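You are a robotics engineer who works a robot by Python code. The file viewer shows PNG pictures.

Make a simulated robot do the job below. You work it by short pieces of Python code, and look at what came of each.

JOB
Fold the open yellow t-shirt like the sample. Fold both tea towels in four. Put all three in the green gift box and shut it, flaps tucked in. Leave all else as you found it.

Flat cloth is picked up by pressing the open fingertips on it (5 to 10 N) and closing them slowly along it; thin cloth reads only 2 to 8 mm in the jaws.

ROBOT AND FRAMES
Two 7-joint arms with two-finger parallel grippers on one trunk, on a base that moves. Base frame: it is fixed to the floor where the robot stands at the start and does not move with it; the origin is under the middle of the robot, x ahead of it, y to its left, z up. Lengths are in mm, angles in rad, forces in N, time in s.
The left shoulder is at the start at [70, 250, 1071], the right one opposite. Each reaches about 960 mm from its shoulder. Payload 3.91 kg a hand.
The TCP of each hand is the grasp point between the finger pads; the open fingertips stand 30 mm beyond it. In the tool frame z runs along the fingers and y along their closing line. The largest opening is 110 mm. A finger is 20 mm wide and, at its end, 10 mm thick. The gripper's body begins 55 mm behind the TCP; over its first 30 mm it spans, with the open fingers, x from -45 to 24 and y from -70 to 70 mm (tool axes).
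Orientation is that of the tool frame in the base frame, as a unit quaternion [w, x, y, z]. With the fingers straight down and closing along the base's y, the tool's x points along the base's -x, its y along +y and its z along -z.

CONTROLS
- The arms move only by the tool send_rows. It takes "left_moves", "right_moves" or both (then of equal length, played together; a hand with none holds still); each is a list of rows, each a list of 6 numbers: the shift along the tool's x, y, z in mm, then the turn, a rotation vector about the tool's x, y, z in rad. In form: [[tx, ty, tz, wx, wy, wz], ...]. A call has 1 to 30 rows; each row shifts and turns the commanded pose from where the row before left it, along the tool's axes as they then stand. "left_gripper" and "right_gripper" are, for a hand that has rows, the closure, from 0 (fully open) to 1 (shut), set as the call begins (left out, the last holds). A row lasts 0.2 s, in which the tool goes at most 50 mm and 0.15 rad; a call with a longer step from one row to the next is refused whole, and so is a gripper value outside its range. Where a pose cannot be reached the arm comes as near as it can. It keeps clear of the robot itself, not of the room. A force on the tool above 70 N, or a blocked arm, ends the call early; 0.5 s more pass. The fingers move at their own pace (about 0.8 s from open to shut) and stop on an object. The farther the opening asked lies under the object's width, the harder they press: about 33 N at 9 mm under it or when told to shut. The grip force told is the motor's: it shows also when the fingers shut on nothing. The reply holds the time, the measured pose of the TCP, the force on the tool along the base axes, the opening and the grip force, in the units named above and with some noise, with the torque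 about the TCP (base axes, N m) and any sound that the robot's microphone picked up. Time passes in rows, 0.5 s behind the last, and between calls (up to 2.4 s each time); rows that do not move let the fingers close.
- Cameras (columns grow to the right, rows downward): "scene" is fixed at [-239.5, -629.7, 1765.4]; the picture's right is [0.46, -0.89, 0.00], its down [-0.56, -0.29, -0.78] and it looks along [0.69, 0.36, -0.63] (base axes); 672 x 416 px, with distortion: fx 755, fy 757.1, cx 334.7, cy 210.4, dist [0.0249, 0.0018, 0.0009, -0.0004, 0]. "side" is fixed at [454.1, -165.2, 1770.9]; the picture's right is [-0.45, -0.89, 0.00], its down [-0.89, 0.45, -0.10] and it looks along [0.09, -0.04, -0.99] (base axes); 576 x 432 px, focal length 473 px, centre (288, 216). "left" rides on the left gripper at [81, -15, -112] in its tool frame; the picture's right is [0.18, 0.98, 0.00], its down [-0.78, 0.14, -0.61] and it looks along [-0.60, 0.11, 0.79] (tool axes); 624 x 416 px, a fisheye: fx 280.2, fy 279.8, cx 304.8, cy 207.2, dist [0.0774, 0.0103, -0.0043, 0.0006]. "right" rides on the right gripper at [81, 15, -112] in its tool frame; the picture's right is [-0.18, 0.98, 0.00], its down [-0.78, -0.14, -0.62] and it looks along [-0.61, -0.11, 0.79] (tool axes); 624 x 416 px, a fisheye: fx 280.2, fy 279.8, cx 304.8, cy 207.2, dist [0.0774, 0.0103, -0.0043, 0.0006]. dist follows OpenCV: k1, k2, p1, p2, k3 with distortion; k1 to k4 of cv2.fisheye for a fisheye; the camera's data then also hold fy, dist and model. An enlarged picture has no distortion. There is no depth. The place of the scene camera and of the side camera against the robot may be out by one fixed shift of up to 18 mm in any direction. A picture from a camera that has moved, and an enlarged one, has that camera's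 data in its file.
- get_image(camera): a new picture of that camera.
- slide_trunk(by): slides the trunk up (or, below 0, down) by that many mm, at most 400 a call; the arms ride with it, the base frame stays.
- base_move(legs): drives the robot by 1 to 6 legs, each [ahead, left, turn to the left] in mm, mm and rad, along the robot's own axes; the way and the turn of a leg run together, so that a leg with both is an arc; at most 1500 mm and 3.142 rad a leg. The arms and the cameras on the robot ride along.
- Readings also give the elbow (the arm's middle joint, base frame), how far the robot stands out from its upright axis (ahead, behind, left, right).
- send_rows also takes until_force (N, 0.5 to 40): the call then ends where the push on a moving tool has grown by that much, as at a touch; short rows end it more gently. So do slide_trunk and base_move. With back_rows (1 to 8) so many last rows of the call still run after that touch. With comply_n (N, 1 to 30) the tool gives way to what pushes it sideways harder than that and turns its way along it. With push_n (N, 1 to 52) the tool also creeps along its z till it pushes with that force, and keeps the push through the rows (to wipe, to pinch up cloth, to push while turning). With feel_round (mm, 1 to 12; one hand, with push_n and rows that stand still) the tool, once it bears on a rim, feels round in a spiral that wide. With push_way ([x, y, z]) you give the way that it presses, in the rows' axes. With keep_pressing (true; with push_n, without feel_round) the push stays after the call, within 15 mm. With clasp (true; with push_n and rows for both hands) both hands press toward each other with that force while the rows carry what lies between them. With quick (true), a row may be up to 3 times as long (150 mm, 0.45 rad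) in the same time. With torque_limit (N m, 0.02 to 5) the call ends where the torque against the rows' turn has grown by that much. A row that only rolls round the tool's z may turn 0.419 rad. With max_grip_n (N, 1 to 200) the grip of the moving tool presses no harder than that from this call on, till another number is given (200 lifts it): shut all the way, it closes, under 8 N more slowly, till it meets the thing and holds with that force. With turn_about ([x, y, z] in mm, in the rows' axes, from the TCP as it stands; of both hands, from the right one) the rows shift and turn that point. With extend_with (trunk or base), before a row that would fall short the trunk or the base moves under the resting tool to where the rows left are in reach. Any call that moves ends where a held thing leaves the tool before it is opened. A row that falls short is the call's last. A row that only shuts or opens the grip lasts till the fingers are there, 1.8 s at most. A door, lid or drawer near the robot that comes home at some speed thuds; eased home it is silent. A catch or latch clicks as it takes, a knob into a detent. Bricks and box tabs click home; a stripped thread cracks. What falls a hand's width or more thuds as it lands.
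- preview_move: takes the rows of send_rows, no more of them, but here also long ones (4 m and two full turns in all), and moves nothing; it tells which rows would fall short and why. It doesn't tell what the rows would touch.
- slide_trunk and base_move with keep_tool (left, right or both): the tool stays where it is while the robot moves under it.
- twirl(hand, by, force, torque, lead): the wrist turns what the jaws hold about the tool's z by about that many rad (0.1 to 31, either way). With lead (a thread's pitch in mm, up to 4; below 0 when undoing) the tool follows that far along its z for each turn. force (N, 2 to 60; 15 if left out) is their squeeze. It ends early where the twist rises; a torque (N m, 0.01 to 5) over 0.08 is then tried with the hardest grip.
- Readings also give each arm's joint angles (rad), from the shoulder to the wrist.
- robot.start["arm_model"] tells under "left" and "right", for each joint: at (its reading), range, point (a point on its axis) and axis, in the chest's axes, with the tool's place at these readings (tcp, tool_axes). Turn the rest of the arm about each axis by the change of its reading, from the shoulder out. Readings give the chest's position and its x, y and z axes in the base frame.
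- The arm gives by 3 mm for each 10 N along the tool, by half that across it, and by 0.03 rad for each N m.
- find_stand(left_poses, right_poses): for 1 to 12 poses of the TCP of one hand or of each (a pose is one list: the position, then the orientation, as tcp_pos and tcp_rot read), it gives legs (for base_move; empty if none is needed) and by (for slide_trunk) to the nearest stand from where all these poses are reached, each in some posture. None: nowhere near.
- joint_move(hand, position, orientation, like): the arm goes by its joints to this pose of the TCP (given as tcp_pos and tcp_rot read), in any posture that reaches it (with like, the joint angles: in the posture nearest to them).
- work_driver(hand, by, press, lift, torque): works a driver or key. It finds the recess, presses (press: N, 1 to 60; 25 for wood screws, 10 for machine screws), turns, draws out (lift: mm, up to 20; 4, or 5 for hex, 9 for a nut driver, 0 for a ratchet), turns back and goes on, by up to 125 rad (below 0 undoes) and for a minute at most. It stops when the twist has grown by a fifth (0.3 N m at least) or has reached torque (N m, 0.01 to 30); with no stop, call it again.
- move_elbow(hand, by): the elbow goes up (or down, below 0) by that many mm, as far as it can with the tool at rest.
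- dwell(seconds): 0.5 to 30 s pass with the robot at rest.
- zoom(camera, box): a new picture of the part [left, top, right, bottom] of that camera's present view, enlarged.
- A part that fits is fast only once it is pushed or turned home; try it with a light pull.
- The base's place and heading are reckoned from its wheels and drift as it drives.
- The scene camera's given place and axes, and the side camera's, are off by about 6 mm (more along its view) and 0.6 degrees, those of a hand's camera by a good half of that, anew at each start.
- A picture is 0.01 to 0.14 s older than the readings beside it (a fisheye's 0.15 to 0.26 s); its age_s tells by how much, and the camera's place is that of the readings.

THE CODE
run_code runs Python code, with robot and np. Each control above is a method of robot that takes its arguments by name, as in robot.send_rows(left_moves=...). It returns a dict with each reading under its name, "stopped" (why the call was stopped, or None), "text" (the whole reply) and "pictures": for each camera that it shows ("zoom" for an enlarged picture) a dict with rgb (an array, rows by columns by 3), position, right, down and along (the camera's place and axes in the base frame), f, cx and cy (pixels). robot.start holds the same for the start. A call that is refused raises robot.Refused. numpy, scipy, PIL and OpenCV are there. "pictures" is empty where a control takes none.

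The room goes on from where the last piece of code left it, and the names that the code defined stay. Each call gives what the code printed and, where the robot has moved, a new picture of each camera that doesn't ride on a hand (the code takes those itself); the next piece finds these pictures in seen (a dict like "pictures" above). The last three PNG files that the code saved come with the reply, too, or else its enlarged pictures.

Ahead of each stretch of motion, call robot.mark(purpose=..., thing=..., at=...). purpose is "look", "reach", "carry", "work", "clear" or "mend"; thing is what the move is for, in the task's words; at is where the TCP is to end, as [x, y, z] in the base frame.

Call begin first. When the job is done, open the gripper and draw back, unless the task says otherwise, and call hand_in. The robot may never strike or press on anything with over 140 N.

Request:
begin()

```text
The code runs in /workdir/runs/start0.
time: 0.0
left_tcp_pos: [498.5, 3.1, 950.4]
left_tcp_rot: [-0.001, 0.003, 1.0, 0.004]
left_force: [0.0, 0.0, 0.0]
left_ft_torque: [0.0, 0.0, 0.0]
left_grip_width: 110.0
left_finger_force: 0.0
left_joint angles: [1.651, 0.353, -1.473, 1.847, 1.676, -1.676, 1.499]
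left_elbow: [450.9, 368.9, 1103.0]
right_tcp_pos: [437.0, -511.1, 1031.5]
right_tcp_rot: [-0.003, 0.003, 1.0, -0.001]
right_force: [0.0, 0.0, 0.0]
right_ft_torque: [0.0, 0.0, 0.0]
right_grip_width: 110.0
right_finger_force: 0.1
right_joint angles: [2.553, 1.475, -2.194, 1.929, -1.365, 1.88, -2.679]
right_elbow: [110.1, -647.0, 1109.0]
trunk travel left (down, up): [-506.0, 434.0]
robot x, y, heading: [2.0, 1.9, -0.002]
stands out: [550.0, 290.0, 430.0, 720.0]
chest position: [3.6, -2.0, 1070.4]
chest axes: [[1.0, 0.0, -0.0033], [0.0, 1.0, 0.0017], [0.0033, -0.0017, 1.0]]
at 0 s; pictures: scene, side
```

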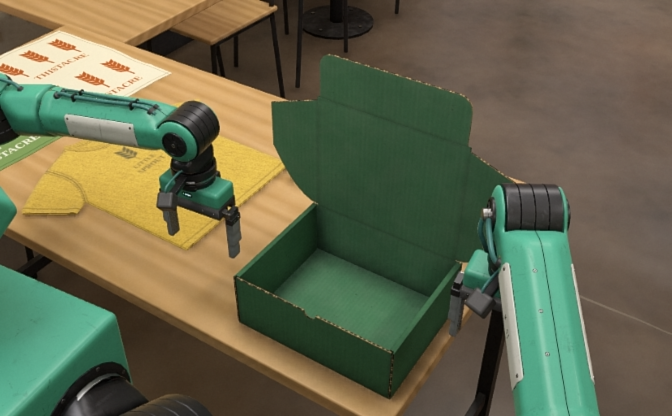

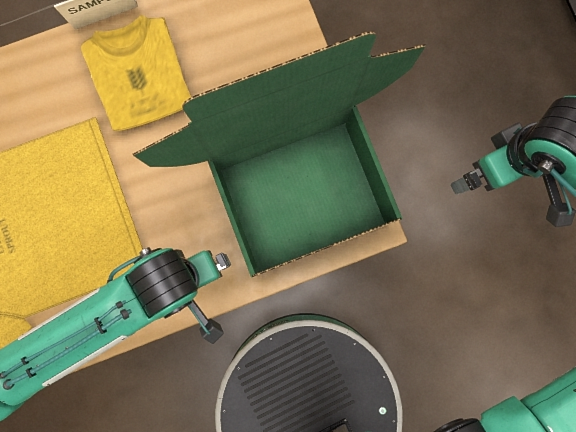

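```python
import numpy as np, cv2, json
from PIL import Image
print(robot.start.keys())
print({k:v for k,v in robot.start.items() if k not in('pictures','text')})
for c in ['left','right']:
    r=robot.get_image(camera=c)
    p=r['pictures'][c]
    print({k:v for k,v in p.items() if k!='rgb'})
    Image.fromarray(p['rgb']).resize((1248,832),Image.LANCZOS).save(f'{c}.png')
for c in ['scene','side']:
    print({k:v for k,v in robot.start['pictures'][c].items() if k!='rgb'})
```

```text
dict_keys(['stopped', 'text', 'time', 'left_tcp_pos', 'left_tcp_rot', 'left_force', 'left_ft_torque', 'left_grip_width', 'left_finger_force', 'left_joint angles', 'left_elbow', 'right_tcp_pos', 'right_tcp_rot', 'right_force', 'right_ft_torque', 'right_grip_width', 'right_finger_force', 'right_joint angles', 'right_elbow', 'trunk travel left (down, up)', 'robot x, y, heading', 'stands out', 'chest position', 'chest axes', 'pictures', 'arm_model'])
{'stopped': None, 'time': 0.0, 'left_tcp_pos': [498.5, 3.1, 950.4], 'left_tcp_rot': [-0.001, 0.003, 1.0, 0.004], 'left_force': [0.0, 0.0, 0.0], 'left_ft_torque': [0.0, 0.0, 0.0], 'left_grip_width': 110.0, 'left_finger_force': 0.0, 'left_joint angles': [1.651, 0.353, -1.473, 1.847, 1.676, -1.676, 1.499], 'left_elbow': [450.9, 368.9, 1103.0], 'right_tcp_pos': [437.0, -511.1, 1031.5], 'right_tcp_rot': [-0.003, 0.003, 1.0, -0.001], 'right_force': [0.0, 0.0, 0.0], 'right_ft_torque': [0.0, 0.0, 0.0], 'right_grip_width': 110.0, 'right_finger_force': 0.1, 'right_joint angles': [2.553, 1.475, -2.194, 1.929, -1.365, 1.88, -2.679], 'right_elbow': [110.1, -647.0, 1109.0], 'trunk travel left (down, up)': [-506.0, 434.0], 'robot x, y, heading': [2.0, 1.9, -0.002], 'stands out': [550.0, 290.0, 430.0, 720.0], 'chest position': [3.6, -2.0, 1070.4], 'chest axes': [[1.0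, 0.0, -0.0033], [0.0, 1.0, 0.0017], [0.0033, -0.0017, 1.0]], 'arm_model': {'left': {'at': [1.65038, 0.35256, -1.47253, 1.84743, 1.67639, -1.67621, 1.49906], 'range': [[-1.15192, 2.96706], [-0.40143, 2.56563], [-2.56563, 2.56563], [0.03491, 2.51327], [-2.86234, 2.86234], [-2.00713, 2.00713], [-3.00197, 3.00197]], 'point': [[66.5, 176.2, 0.3], [66.5, 251.8, 0.1], [178.7, 293.2, 9.4], [447.3, 371.3, 33.6], [474.9, 255.3, 47.8], [491.6, 5.6, 73.4], [491.8, 5.8, 18.4]], 'axis': [[0.0, -1.0, 0.0017], [-0.0828, 0.0017, 0.9966], [-0.9353, -0.3454, -0.0772], [0.1162, -0.0937, -0.9888], [-0.0662, 0.9926, -0.1019], [-0.9977, -0.067, -0.0043], [-0.0041, -0.0036, 1.0]], 'slides': [False, False, False, False, False, False, False], 'tcp': [492.4, 6.3, -116.6], 'tool_axes': [[-1.0, 0.0046, -0.0041], [0.0046, 1.0, 0.0036], [0.0041, 0.0036, -1.0]]}, 'right': {'at': [2.55307, 1.47498, -2.19318, 1.92824, -1.36397, 1.87937, -2.6796], 'range': [[-1.15192, 2.96706], [-0.40143, 2.56563], [-2.56563, 2.56563], [0.03491, 2.51327], [-2.86234, 2.86234], [-2.00713, 2.00713], [-3.00197, 3.00197]], 'point': [[66.5, -172.6, 0.8], [66.5, -248.2, 1.0], [72.8, -367.7, 10.7], [106.3, -644.8, 40.5], [215.1, -613.0, 80.2], [430.2, -506.9, 156.0], [430.2, -507.1, 101.0]], 'axis': [[0.0, -1.0, 0.0017], [0.8336, -0.0009, -0.5524], [0.0528, -0.9953, 0.0813], [-0.3567, 0.0573, 0.9325], [0.8553, 0.4216, 0.3012], [-0.4411, 0.8974, -0.0036], [-0.0008, -0.0044, -1.0]], 'slides': [False, False, False, False, False, False, False], 'tcp': [430.1, -507.7, -34.0], 'tool_axes': [[-1.0, 0.0052, 0.0008], [0.0051, 1.0, -0.0044], [-0.0008, -0.0044, -1.0]]}}}
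{'position': array([ 416.8,  -11.8, 1062.5]), 'right': array([-0.1719,  0.9851,  0.0054]), 'down': array([0.7779, 0.1324, 0.6143]), 'along': array([ 0.6045,  0.1097, -0.789 ]), 'f': 280.2, 'cx': 304.8, 'cy': 207.2, 'fy': 279.8, 'dist': array([ 0.0774,  0.0103, -0.0043,  0.0006]), 'model': 'fisheye', 'age_s': 0.215}
{'position': array([ 356.6, -496. , 1144.4]), 'right': array([ 0.1847,  0.9828, -0.0044]), 'down': array([ 0.7792, -0.1437,  0.6101]), 'along': array([ 0.599 , -0.1161, -0.7923]), 'f': 280.2, 'cx': 304.8, 'cy': 207.2, 'fy': 279.8, 'dist': array([ 0.0774,  0.0103, -0.0043,  0.0006]), 'model': 'fisheye', 'age_s': 0.168}
{'position': array([-239.5, -629.7, 1765.4]), 'right': array([ 0.4608, -0.8875,  0.    ]), 'down': array([-0.5568, -0.289 , -0.7788]), 'along': array([ 0.6912,  0.3588, -0.6273]), 'f': 755.0, 'cx': 334.7, 'cy': 210.4, 'fy': 757.1, 'dist': array([ 0.0249,  0.0018,  0.0009, -0.0004,  0.    ]), 'model': 'radial', 'age_s': 0.017}
{'position': array([ 454.1, -165.2, 1770.9]), 'right': array([-0.4503, -0.8929,  0.    ]), 'down': array([-0.8884,  0.4481, -0.1   ]), 'along': array([ 0.0893, -0.045 , -0.995 ]), 'f': 473.3, 'cx': 288.0, 'cy': 216.0, 'age_s': 0.017}
at 0 s; pictures: left.png, right.png
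```

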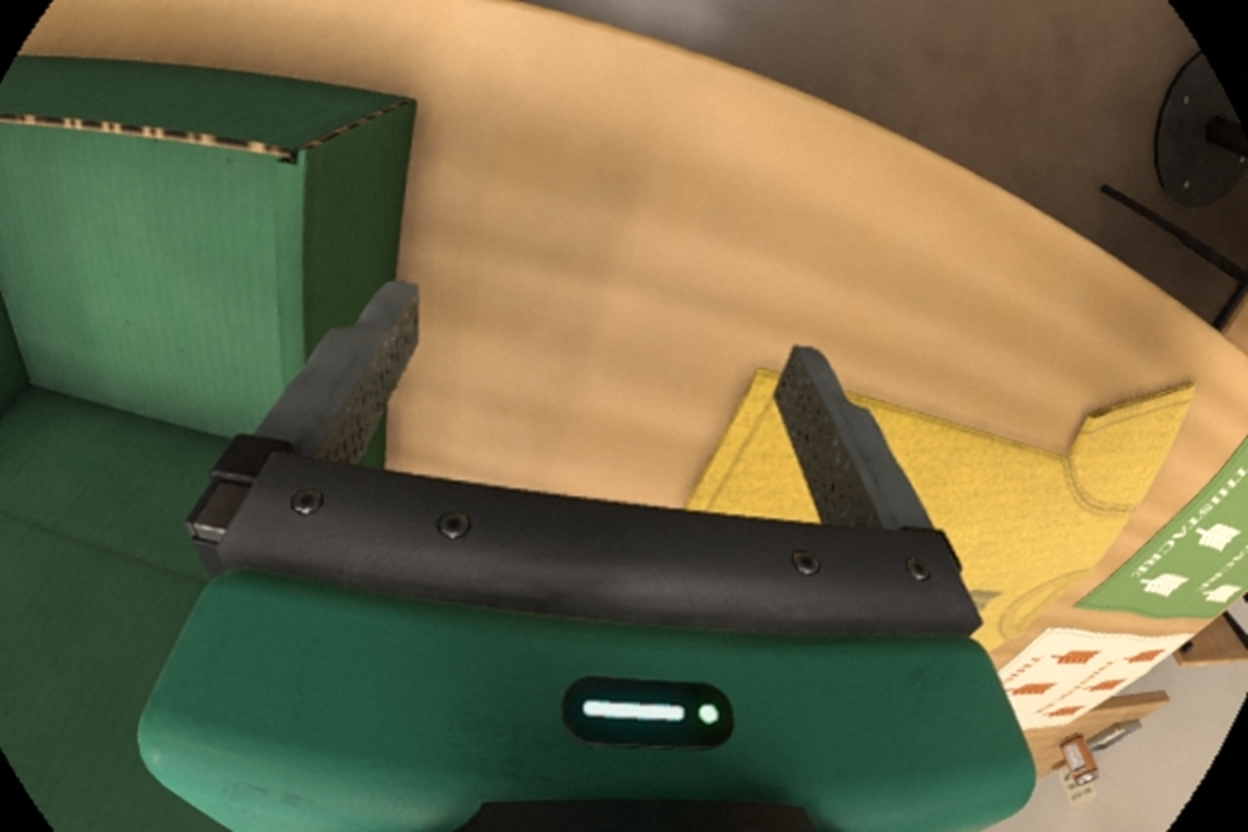

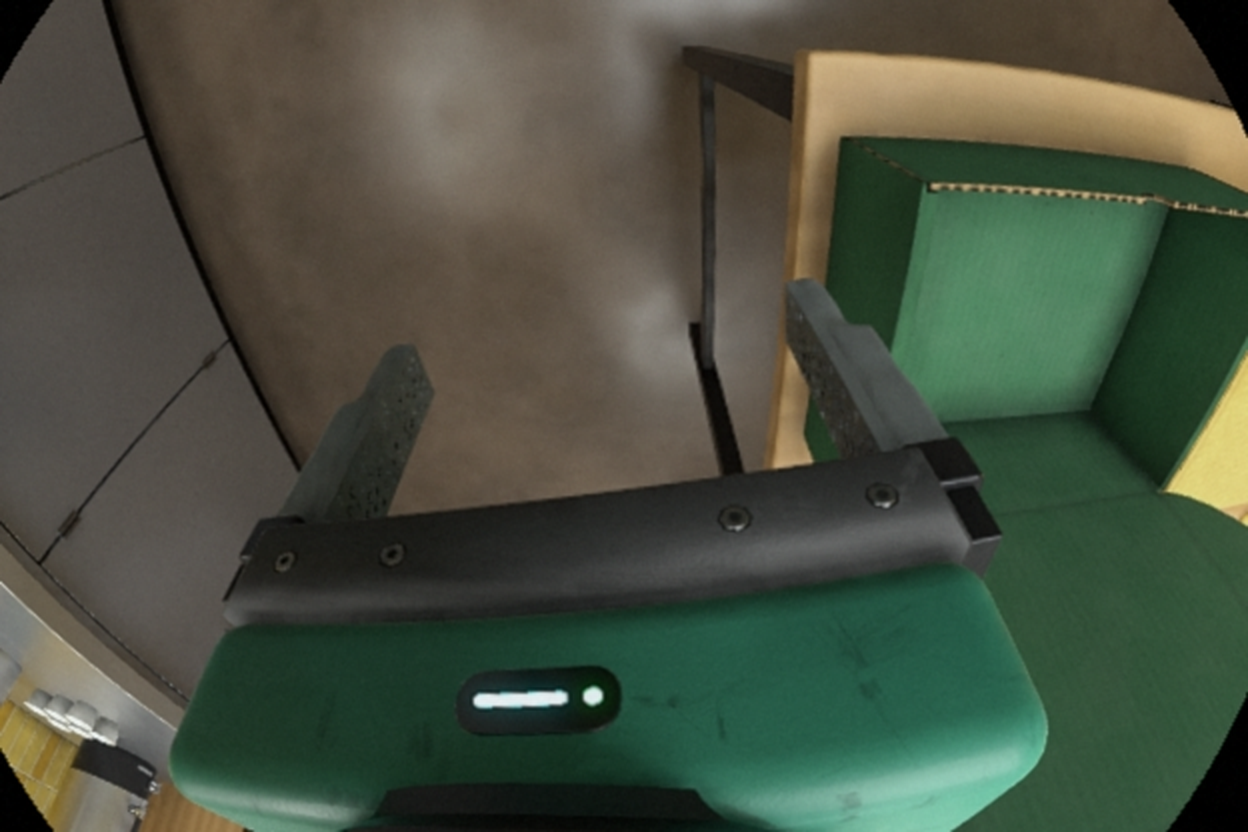

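```python
def zm(cam,box,name):
    r=robot.zoom(camera=cam,box=box)
    p=r['pictures']['zoom']
    Image.fromarray(p['rgb']).save(name)
    return p
p=zm('side',[40,0,240,150],'a.png'); print({k:v for k,v in p.items() if k!='rgb'},p['rgb'].shape)
p=zm('side',[120,10,440,300],'b.png')
p=zm('scene',[220,40,520,410],'c.png')
```

```text
{'position': array([ 454.1, -165.2, 1770.9]), 'right': array([-0.4503, -0.8929,  0.    ]), 'down': array([-0.8884,  0.4481, -0.1   ]), 'along': array([ 0.0893, -0.045 , -0.995 ]), 'f': 1363.1, 'cx': 714.2, 'cy': 622.1, 'age_s': 0.017} (432, 576, 3)
at 0 s; pictures: a.png, b.png, c.png
```

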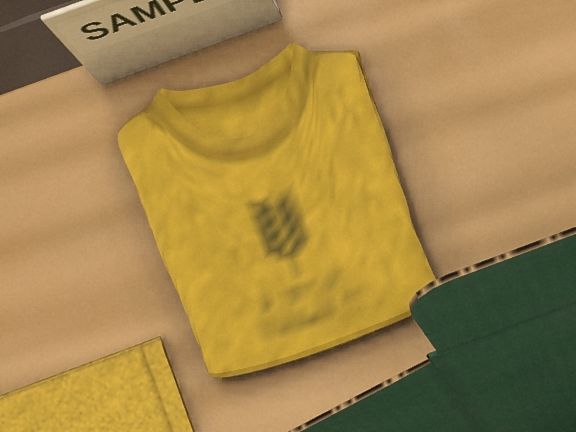

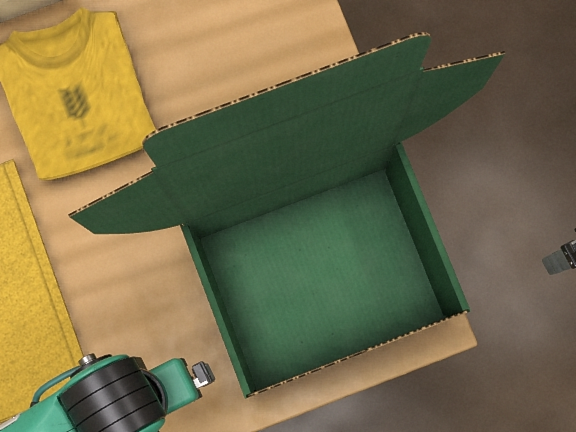

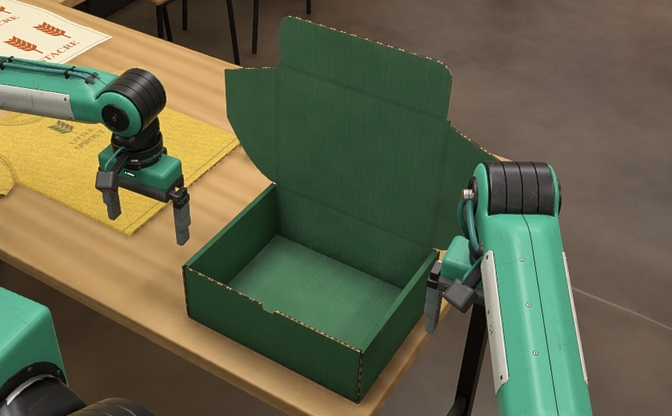

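```python
from scipy.spatial.transform import Rotation as R
def ray(p,u,v):
    fx=p['f']; fy=p.get('fy',fx)
    K=np.array([[fx,0,p['cx']],[0,fy,p['cy']],[0,0,1.]])
    pt=np.array([[[u,v]]],float)
    m=p.get('model')
    if m=='fisheye':
        xd=(u-p['cx'])/fx; yd=(v-p['cy'])/fy; td=np.hypot(xd,yd); k=p['dist']; t=td
        for _ in range(20):
            f=t*(1+k[0]*t**2+k[1]*t**4+k[2]*t**6+k[3]*t**8)-td
            df=1+3*k[0]*t**2+5*k[1]*t**4+7*k[2]*t**6+9*k[3]*t**8
            t-=f/df
        s=np.sin(t)/max(td,1e-9); d=np.array([xd*s,yd*s,np.cos(t)])
    elif m=='radial':
        x,y=cv2.undistortPoints(pt,K,np.array(p['dist']))[0,0]; d=np.array([x,y,1])
    else: d=np.array([(u-p['cx'])/fx,(v-p['cy'])/fy,1])
    w=d[0]*np.array(p['right'])+d[1]*np.array(p['down'])+d[2]*np.array(p['along'])
    return np.array(p['position'],float),w/np.linalg.norm(w)
def onz(p,u,v,z):
    o,d=ray(p,u,v); return o+d*(z-o[2])/d[2]
def proj(p,P):
    P=np.asarray(P,float); q=P-np.array(p['position'])
    x=q@np.array(p['right']); y=q@np.array(p['down']); z=q@np.array(p['along'])
    fx=p['f']; fy=p.get('fy',fx); m=p.get('model')
    if m=='fisheye':
        r=np.hypot(x,y); t=np.arctan2(r,z); k=p['dist']
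        td=t*(1+k[0]*t**2+k[1]*t**4+k[2]*t**6+k[3]*t**8); s=td/np.maximum(r,1e-9)
        return np.stack([p['cx']+fx*x*s,p['cy']+fy*y*s],-1)
    x=x/z;y=y/z
    if m=='radial':
        k=p['dist']; r2=x*x+y*y; g=1+k[0]*r2+k[1]*r2*r2+k[4]*r2**3
        x,y=x*g+2*k[2]*x*y+k[3]*(r2+2*x*x), y*g+k[2]*(r2+2*y*y)+2*k[3]*x*y
    return np.stack([p['cx']+fx*x,p['cy']+fy*y],-1)
def tri(*obs):
    A=np.zeros((3,3));b=np.zeros(3);rs=[]
    for p,u,v in obs:
        o,d=ray(p,u,v); M=np.eye(3)-np.outer(d,d); A+=M;b+=M@o;rs.append((o,M))
    X=np.linalg.solve(A,b)
    return X.round(1),[round(float(np.linalg.norm(M@(X-o))),1) for o,M in rs]
def img(c):
    return robot.get_image(camera=c)['pictures'][c]
def save(p,name,s=2):
    a=p['rgb'] if isinstance(p,dict) else p
    Image.fromarray(a).resize((int(a.shape[1]*s),int(a.shape[0]*s)),Image.LANCZOS).save(name)
S0=img('scene'); D0=img('side'); L0=img('left'); R0=img('right')
pa=zm('scene',[0,20,300,260],'a.png'); save(pa,'a.png')
pb=zm('scene',[220,180,480,410],'b.png'); save(pb,'b.png')
pc=zm('side',[190,90,420,290],'c.png'); save(pc,'c.png')
```

```text
at 0 s; pictures: a.png, b.png, c.png
```

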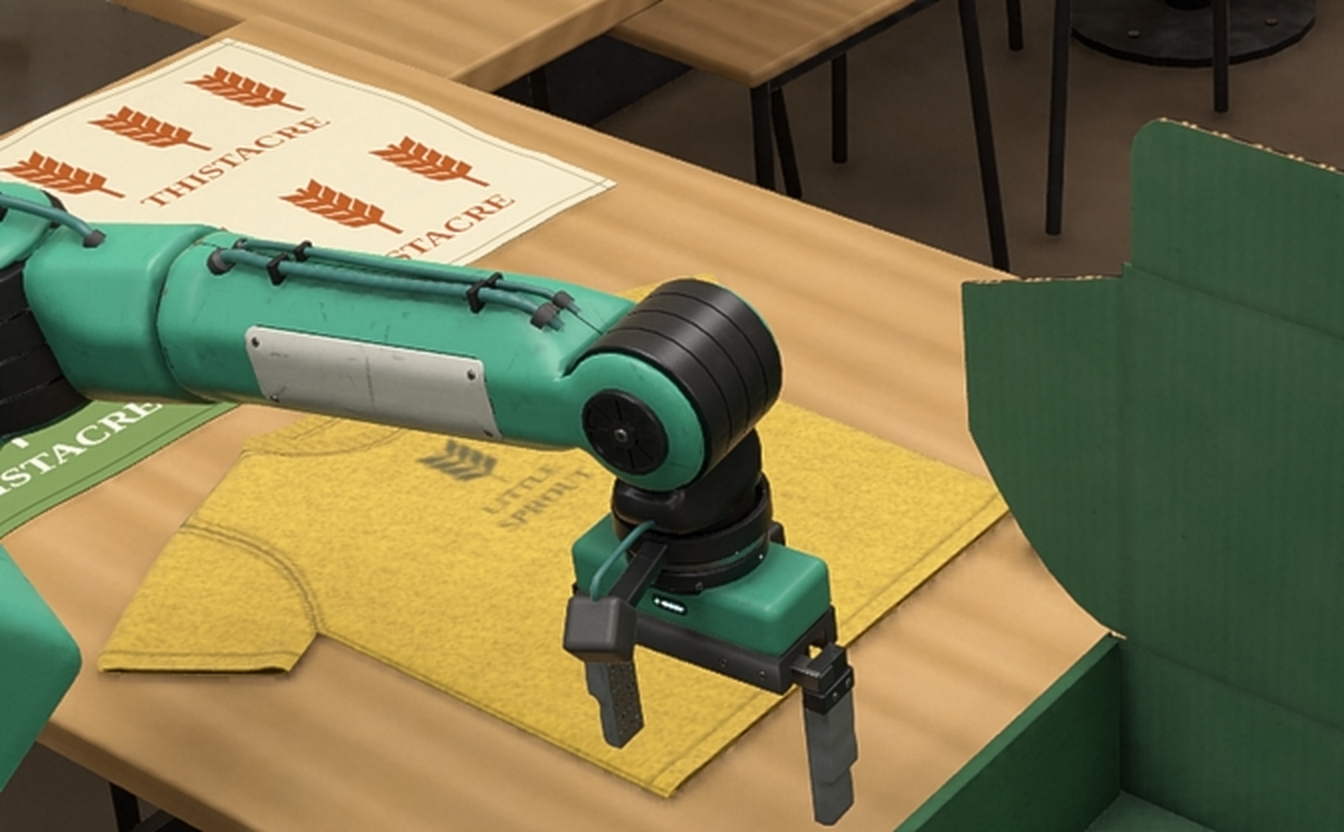

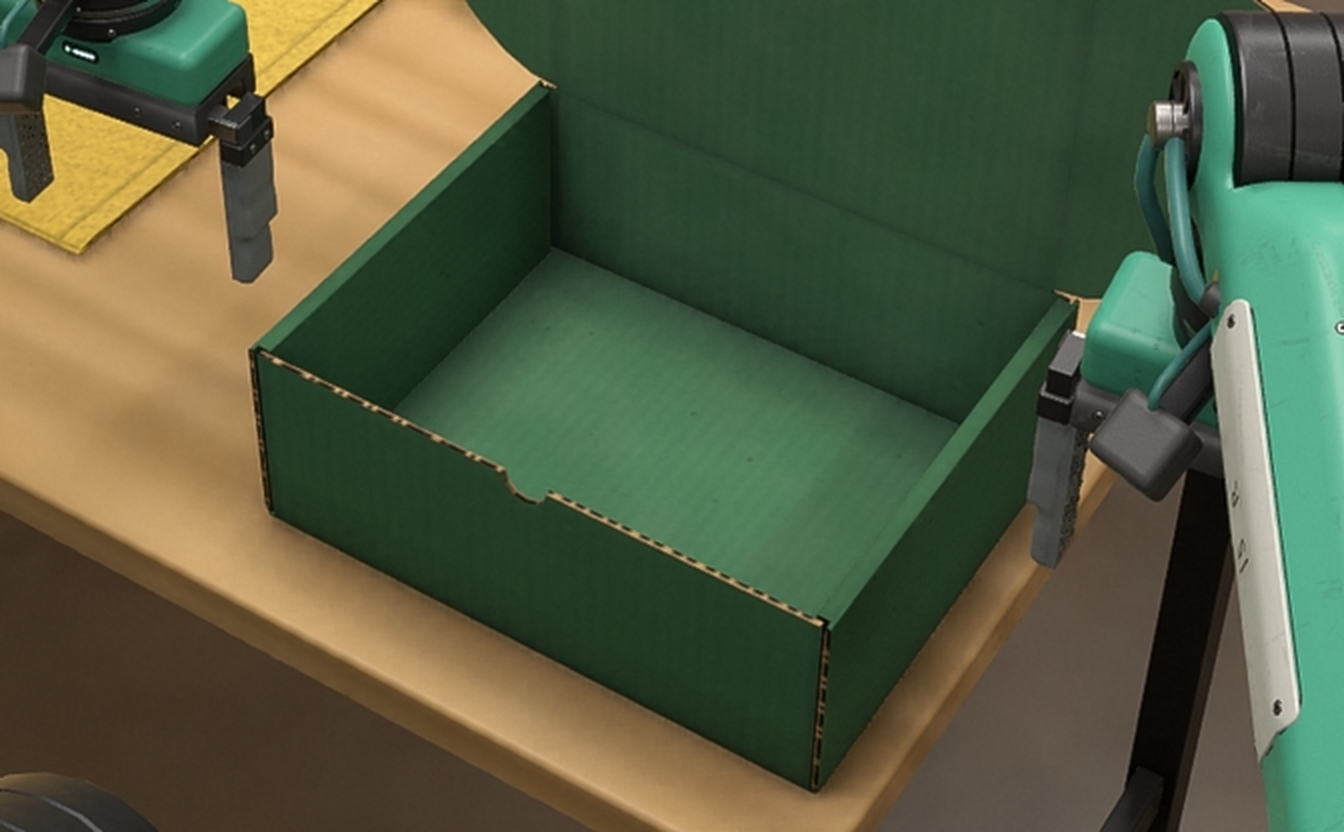

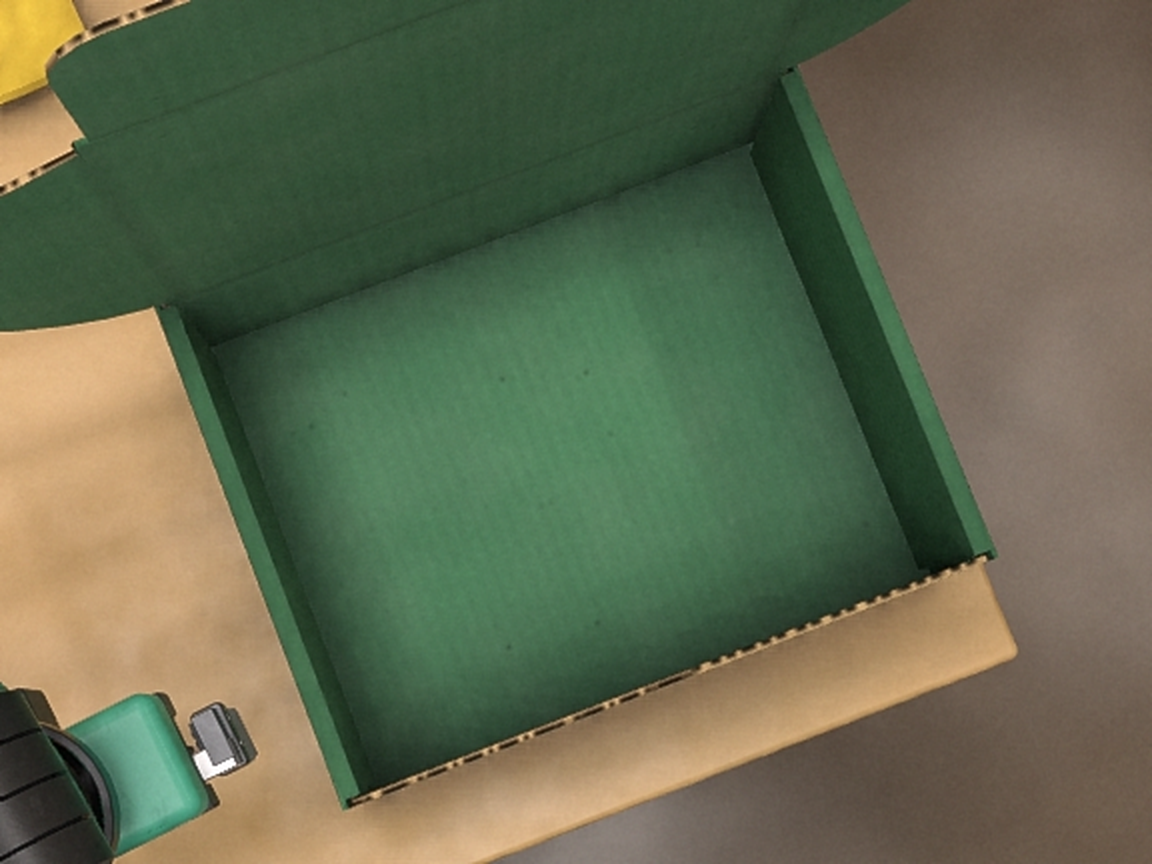

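```python
def t2(*obs,s=2):
    return tri(*[(p,(u+.5)/s-.5,(v+.5)/s-.5) for p,u,v in obs])
for n,a,b in [('FL',(254,350),(345,808)),('FR',(828,622),(996,555)),('BL',(545,85),(160,308)),('BR',(1072,297),(793,68)),('inBL',(552,247),(213,347))]:
    print(n,t2((pb,*a),(pc,*b)))
print('table corner',tri((S0,392,414),(D0,406,240)))
print('lid topL',tri((S0,324,56),(D0,184,104)))
print('wing L top',tri((S0,272,102),(D0,133,154)))
print('shirt hem near', t2((pa,668,796),(L0,757,370)))
print('sleeve', t2((pa,100,668),(L0,1194,382)))
print('sleeve2', t2((pa,290,670),(L0,1087,417)))
print('pit', t2((pa,318,632),(L0,1067,456)))
print('FL bottom', t2((pb,271,515),(L0,415,100)))
print('FR bottom', t2((pb,817,792),(R0,841,138)))
print('FR top', t2((pb,828,622),(R0,925,186),(pc,996,555)))
print('FL top', t2((pb,254,350),(L0,301,152),(pc,345,808)))
print('tablecorner', t2((R0,806,53),(pc,1016,655)))
```

```text
FL (array([459.7, -93.5, 932.5]), [4.5, 4.5])
FR (array([ 432.2, -378.4,  935.7]), [3.8, 3.8])
BL (array([ 679.6, -117.2,  934.9]), [3.7, 3.7])
BR (array([ 651.3, -398.7,  938.1]), [3.6, 3.6])
inBL (array([ 677.8, -123.5,  833.7]), [6.4, 6.4])
table corner (array([ 392.4, -393.1,  847.4]), [2.0, 2.0])
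lid topL (array([ 675.2, -138.6, 1229.4]), [1.8, 1.8])
wing L top (array([ 687.5,  -35.5, 1114.7]), [4.4, 4.4])
shirt hem near (array([541. ,  78. , 853.7]), [0.9, 0.9])
sleeve (array([509.3, 457.7, 812.9]), [6.2, 6.2])
sleeve2 (array([558.3, 359.7, 813.8]), [5.4, 5.4])
pit (array([599.5, 378.7, 806.3]), [5.0, 5.0])
FL bottom (array([455.5, -86.3, 825.2]), [3.2, 3.2])
FR bottom (array([ 427. , -378.8,  831.6]), [2.0, 2.0])
FR top (array([ 430.5, -379.5,  932.8]), [4.6, 4.7, 4.7])
FL top (array([459. , -89.7, 924.1]), [5.4, 7.4, 7.6])
tablecorner (array([ 382.9, -396.5,  822.5]), [3.5, 3.5])
at 0 s; pictures: none, as the robot has not moved
```

```python
def ortho(p,xr,yr,z,res=1.0,grid=50):
    # image: up = +x, left = +y
    xs=np.arange(xr[1],xr[0],-res); ys=np.arange(yr[1],yr[0],-res)
    X,Y=np.meshgrid(xs,ys,indexing='ij'); P=np.stack([X,Y,np.full_like(X,z)],-1).astype(float)
    uv=proj(p,P).astype(np.float32)
    fr=((P-np.array(p['position']))@np.array(p['along']))
    im=cv2.remap(p['rgb'],uv[...,0],uv[...,1],cv2.INTER_CUBIC)
    if p.get('model')!='fisheye': im[fr<=0]=0
    im=np.ascontiguousarray(im)
    if grid:
        ov=im.copy()
        for x in range(int(np.ceil(xr[0]/grid))*grid,int(xr[1]),grid):
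            r=int(round((xr[1]-x)/res)); cv2.line(ov,(0,r),(im.shape[1],r),(0,0,255),1)
        for y in range(int(np.ceil(yr[0]/grid))*grid,int(yr[1]),grid):
            c=int(round((yr[1]-y)/res)); cv2.line(ov,(c,0),(c,im.shape[0]),(0,0,255),1)
        im=cv2.addWeighted(ov,0.3,im,0.7,0)
        for x in range(int(np.ceil(xr[0]/grid))*grid,int(xr[1]),grid):
            r=int(round((xr[1]-x)/res)); cv2.putText(im,str(x),(2,r-2),0,0.4,(255,255,255),1,cv2.LINE_AA)
        for y in range(int(np.ceil(yr[0]/grid))*grid,int(yr[1]),grid):
            c=int(round((yr[1]-y)/res)); cv2.putText(im,str(y),(c+2,12),0,0.4,(255,255,255),1,cv2.LINE_AA)
    return im
ZT=826
save(ortho(S0,(300,1350),(-500,1400),ZT,1.4,100),'a.png',1)
save(ortho(D0,(300,1250),(-500,600),ZT,1.0,100),'b.png',1)
save(ortho(L0,(300,1350),(-500,1400),ZT,1.4,100),'c.png',1)
```

```text
at 0 s; pictures: a.png, b.png, c.png
```

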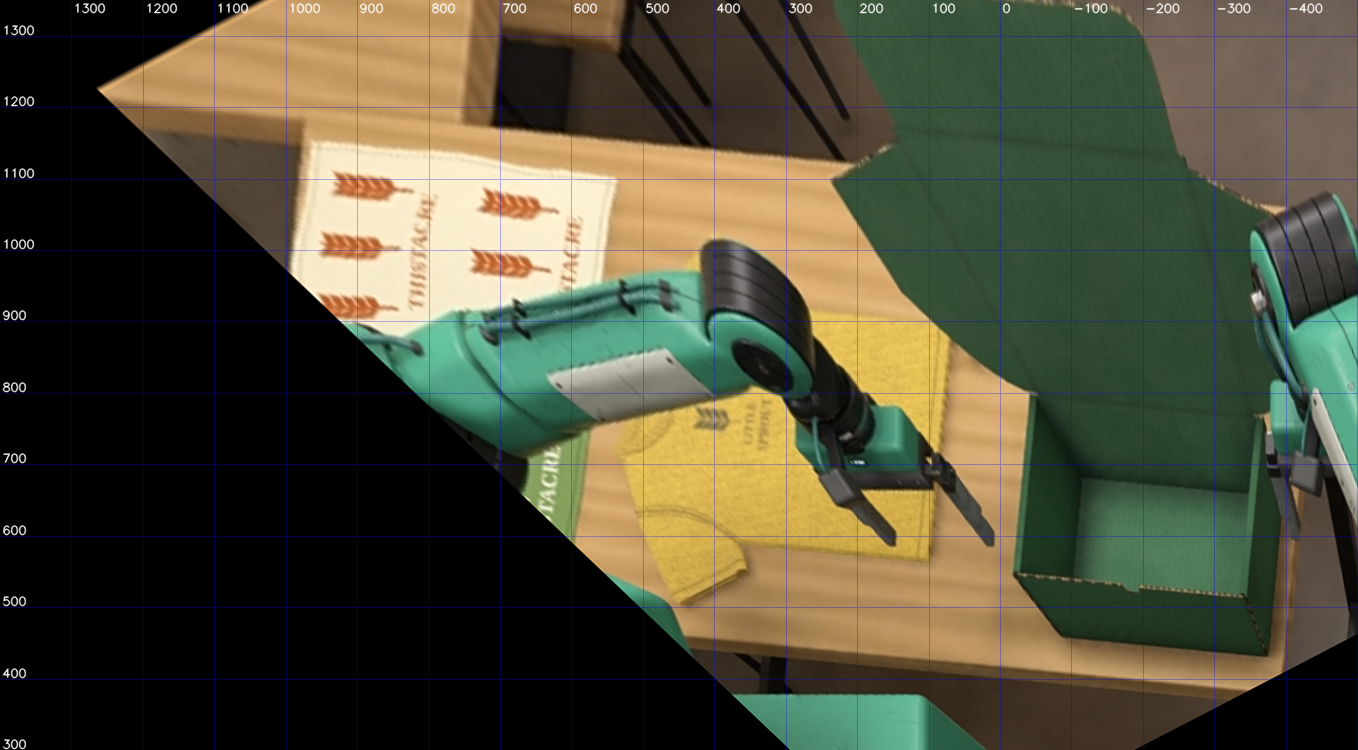

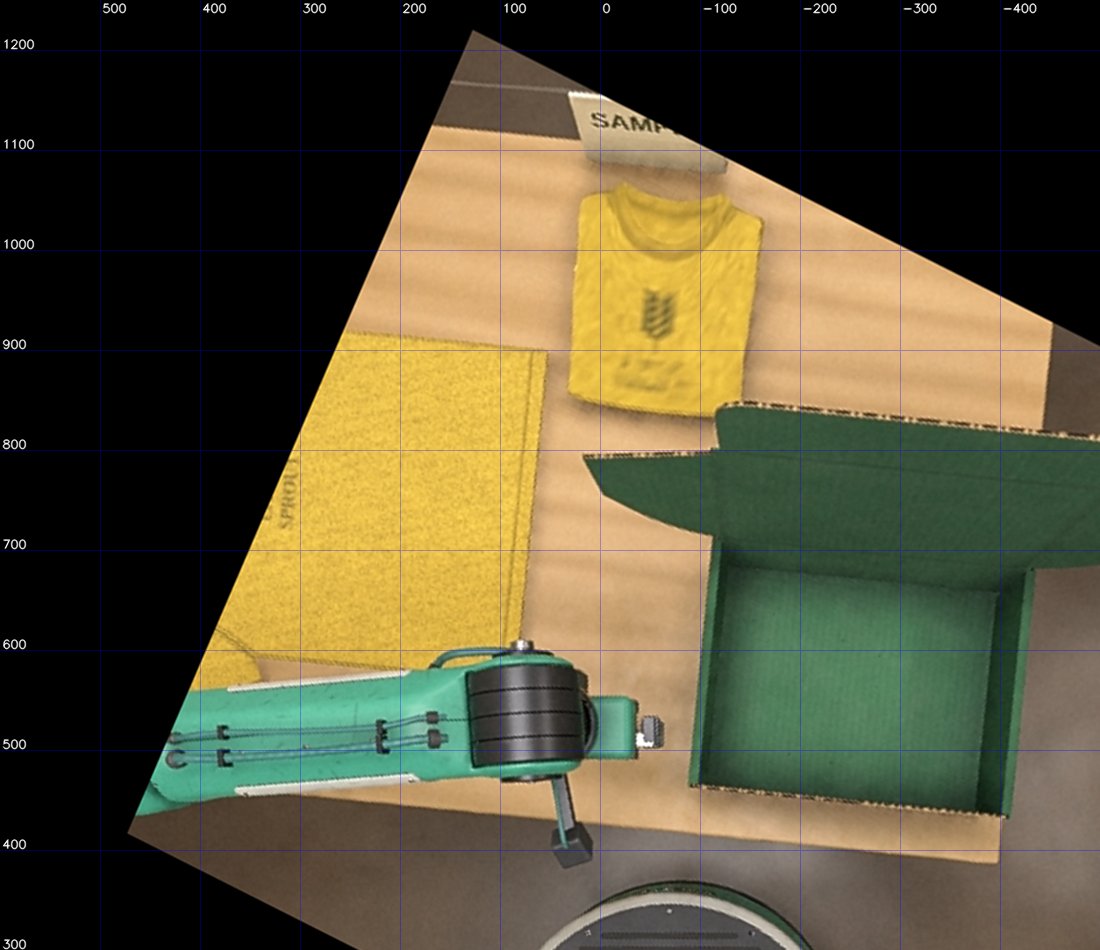

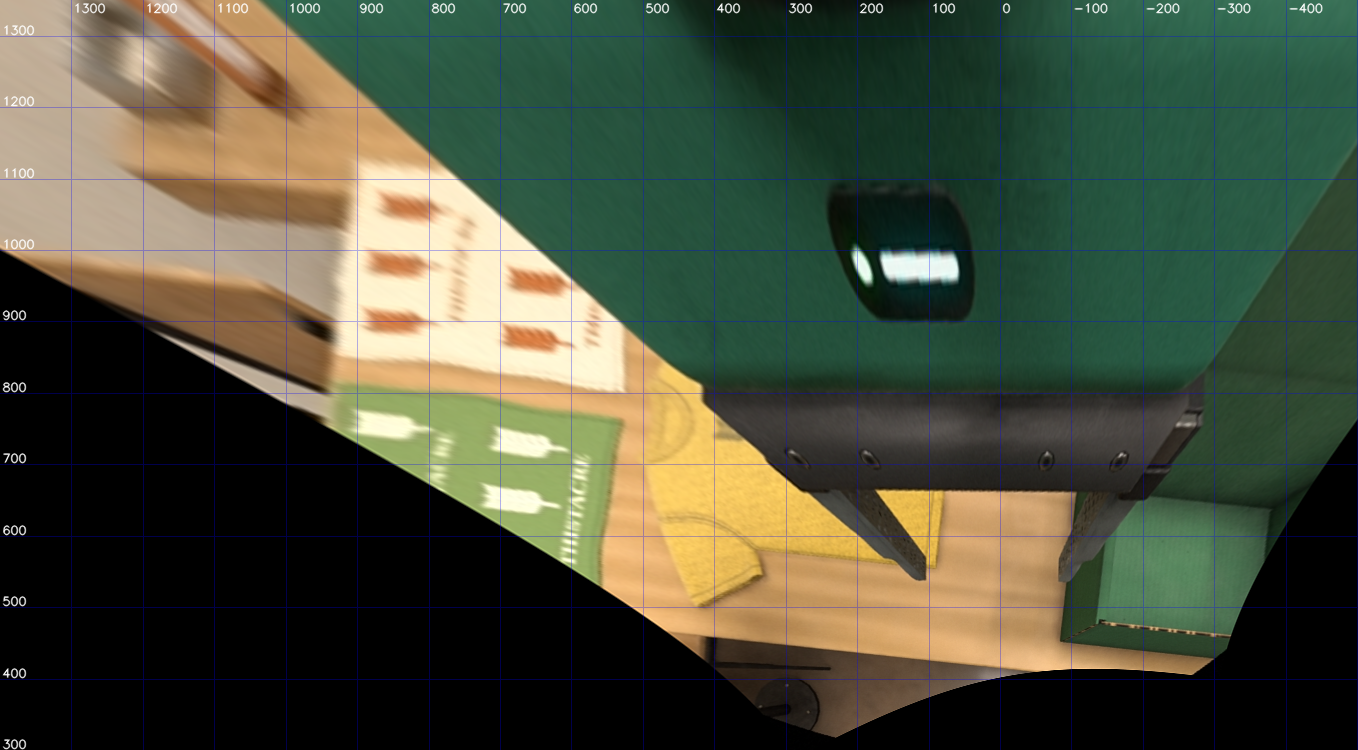

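```python
save(ortho(L0,(-600,1400),(-800,2200),0,2.5,200),'a.png',1)
save(ortho(D0,(-400,800),(-900,600),300,1.5,100),'b.png',1)
p=zm('scene',[0,200,300,416],'c.png'); save(p,'c.png')
```

```text
at 0 s; pictures: a.png, b.png, c.png
```

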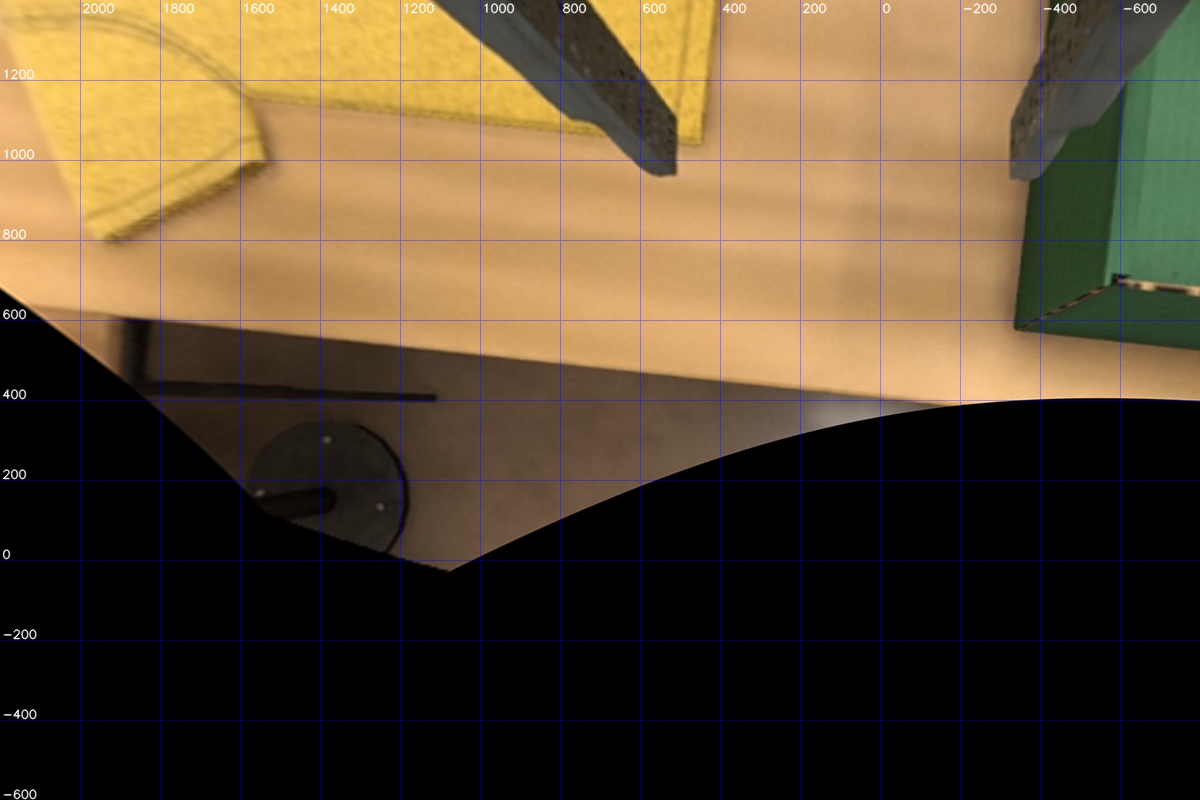

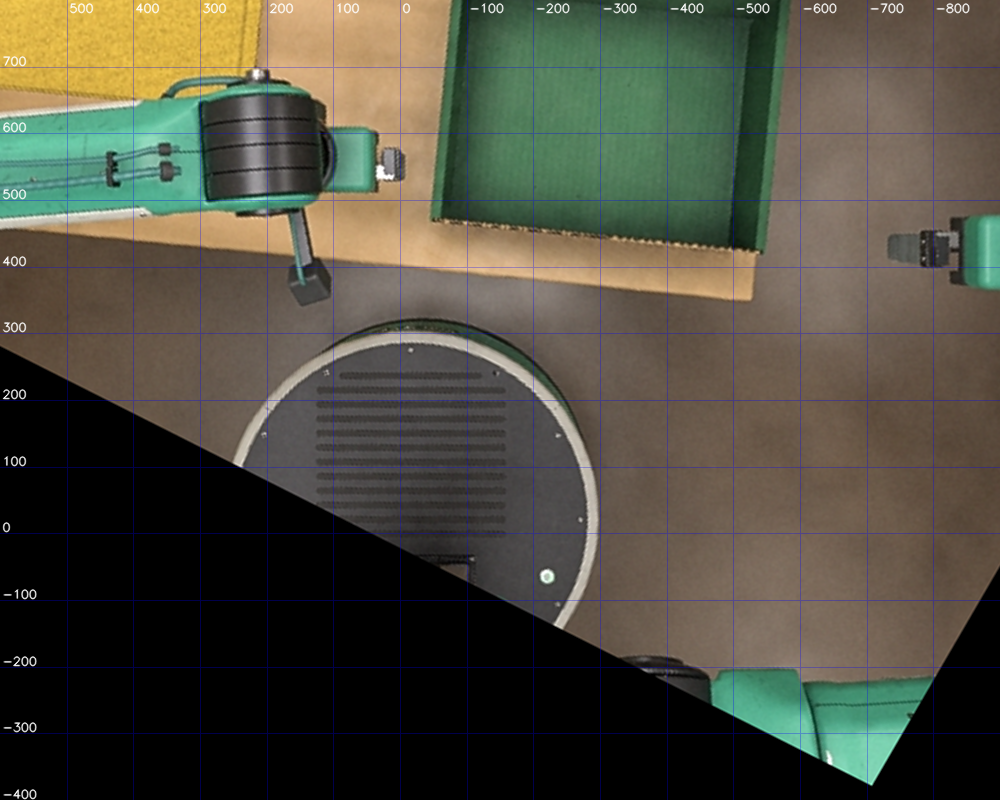

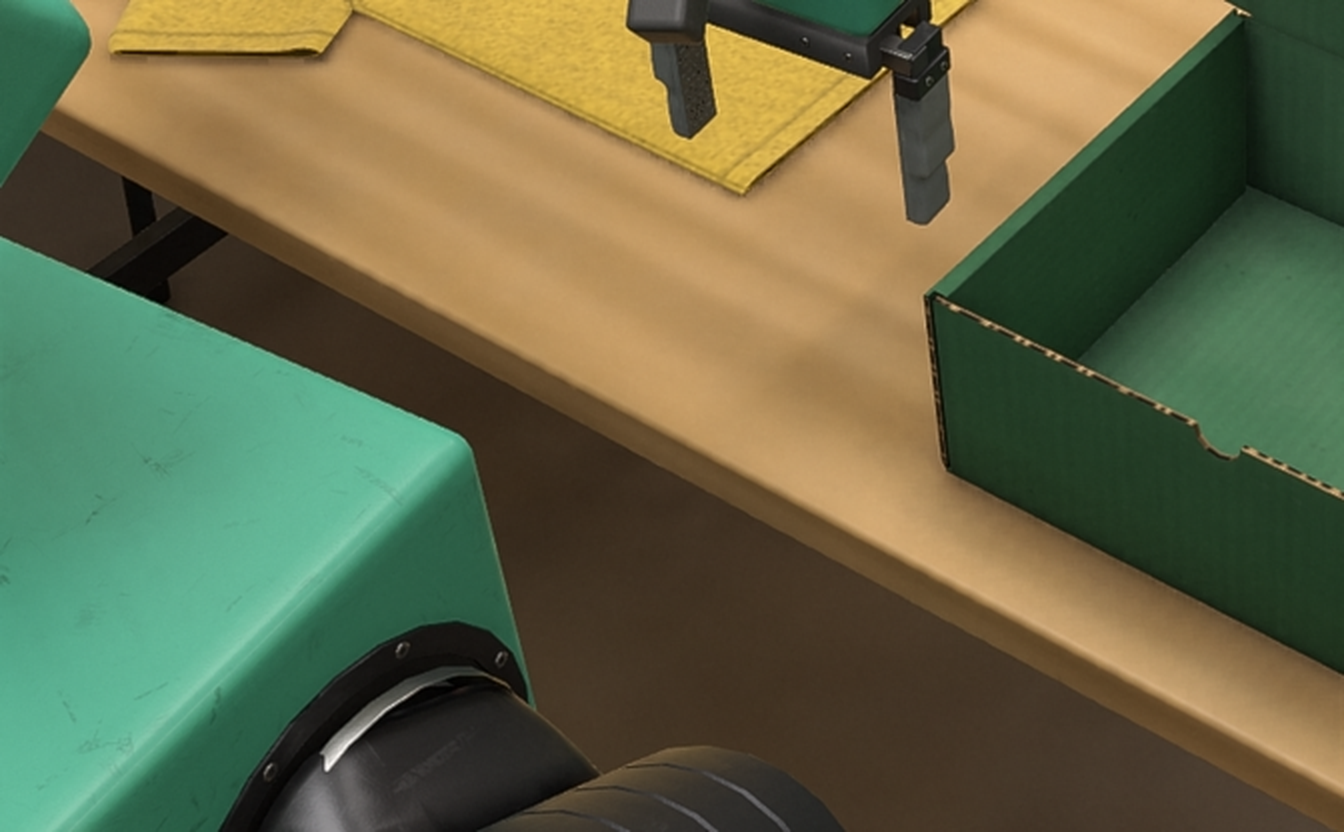

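```python
p=zm('scene',[10,160,122,230],'a.png'); save(p,'a.png')
p=zm('side',[70,10,230,140],'b.png'); save(p,'b.png')
p=zm('left',[480,180,624,340],'c.png'); save(p,'c.png')
print(onz(R0,345,27,0), onz(R0,352,40,0))
```

```text
[ 415.94516332 -360.04863545    0.        ] [ 468.34251379 -340.39462356    0.        ]
at 0 s; pictures: a.png, b.png, c.png
```

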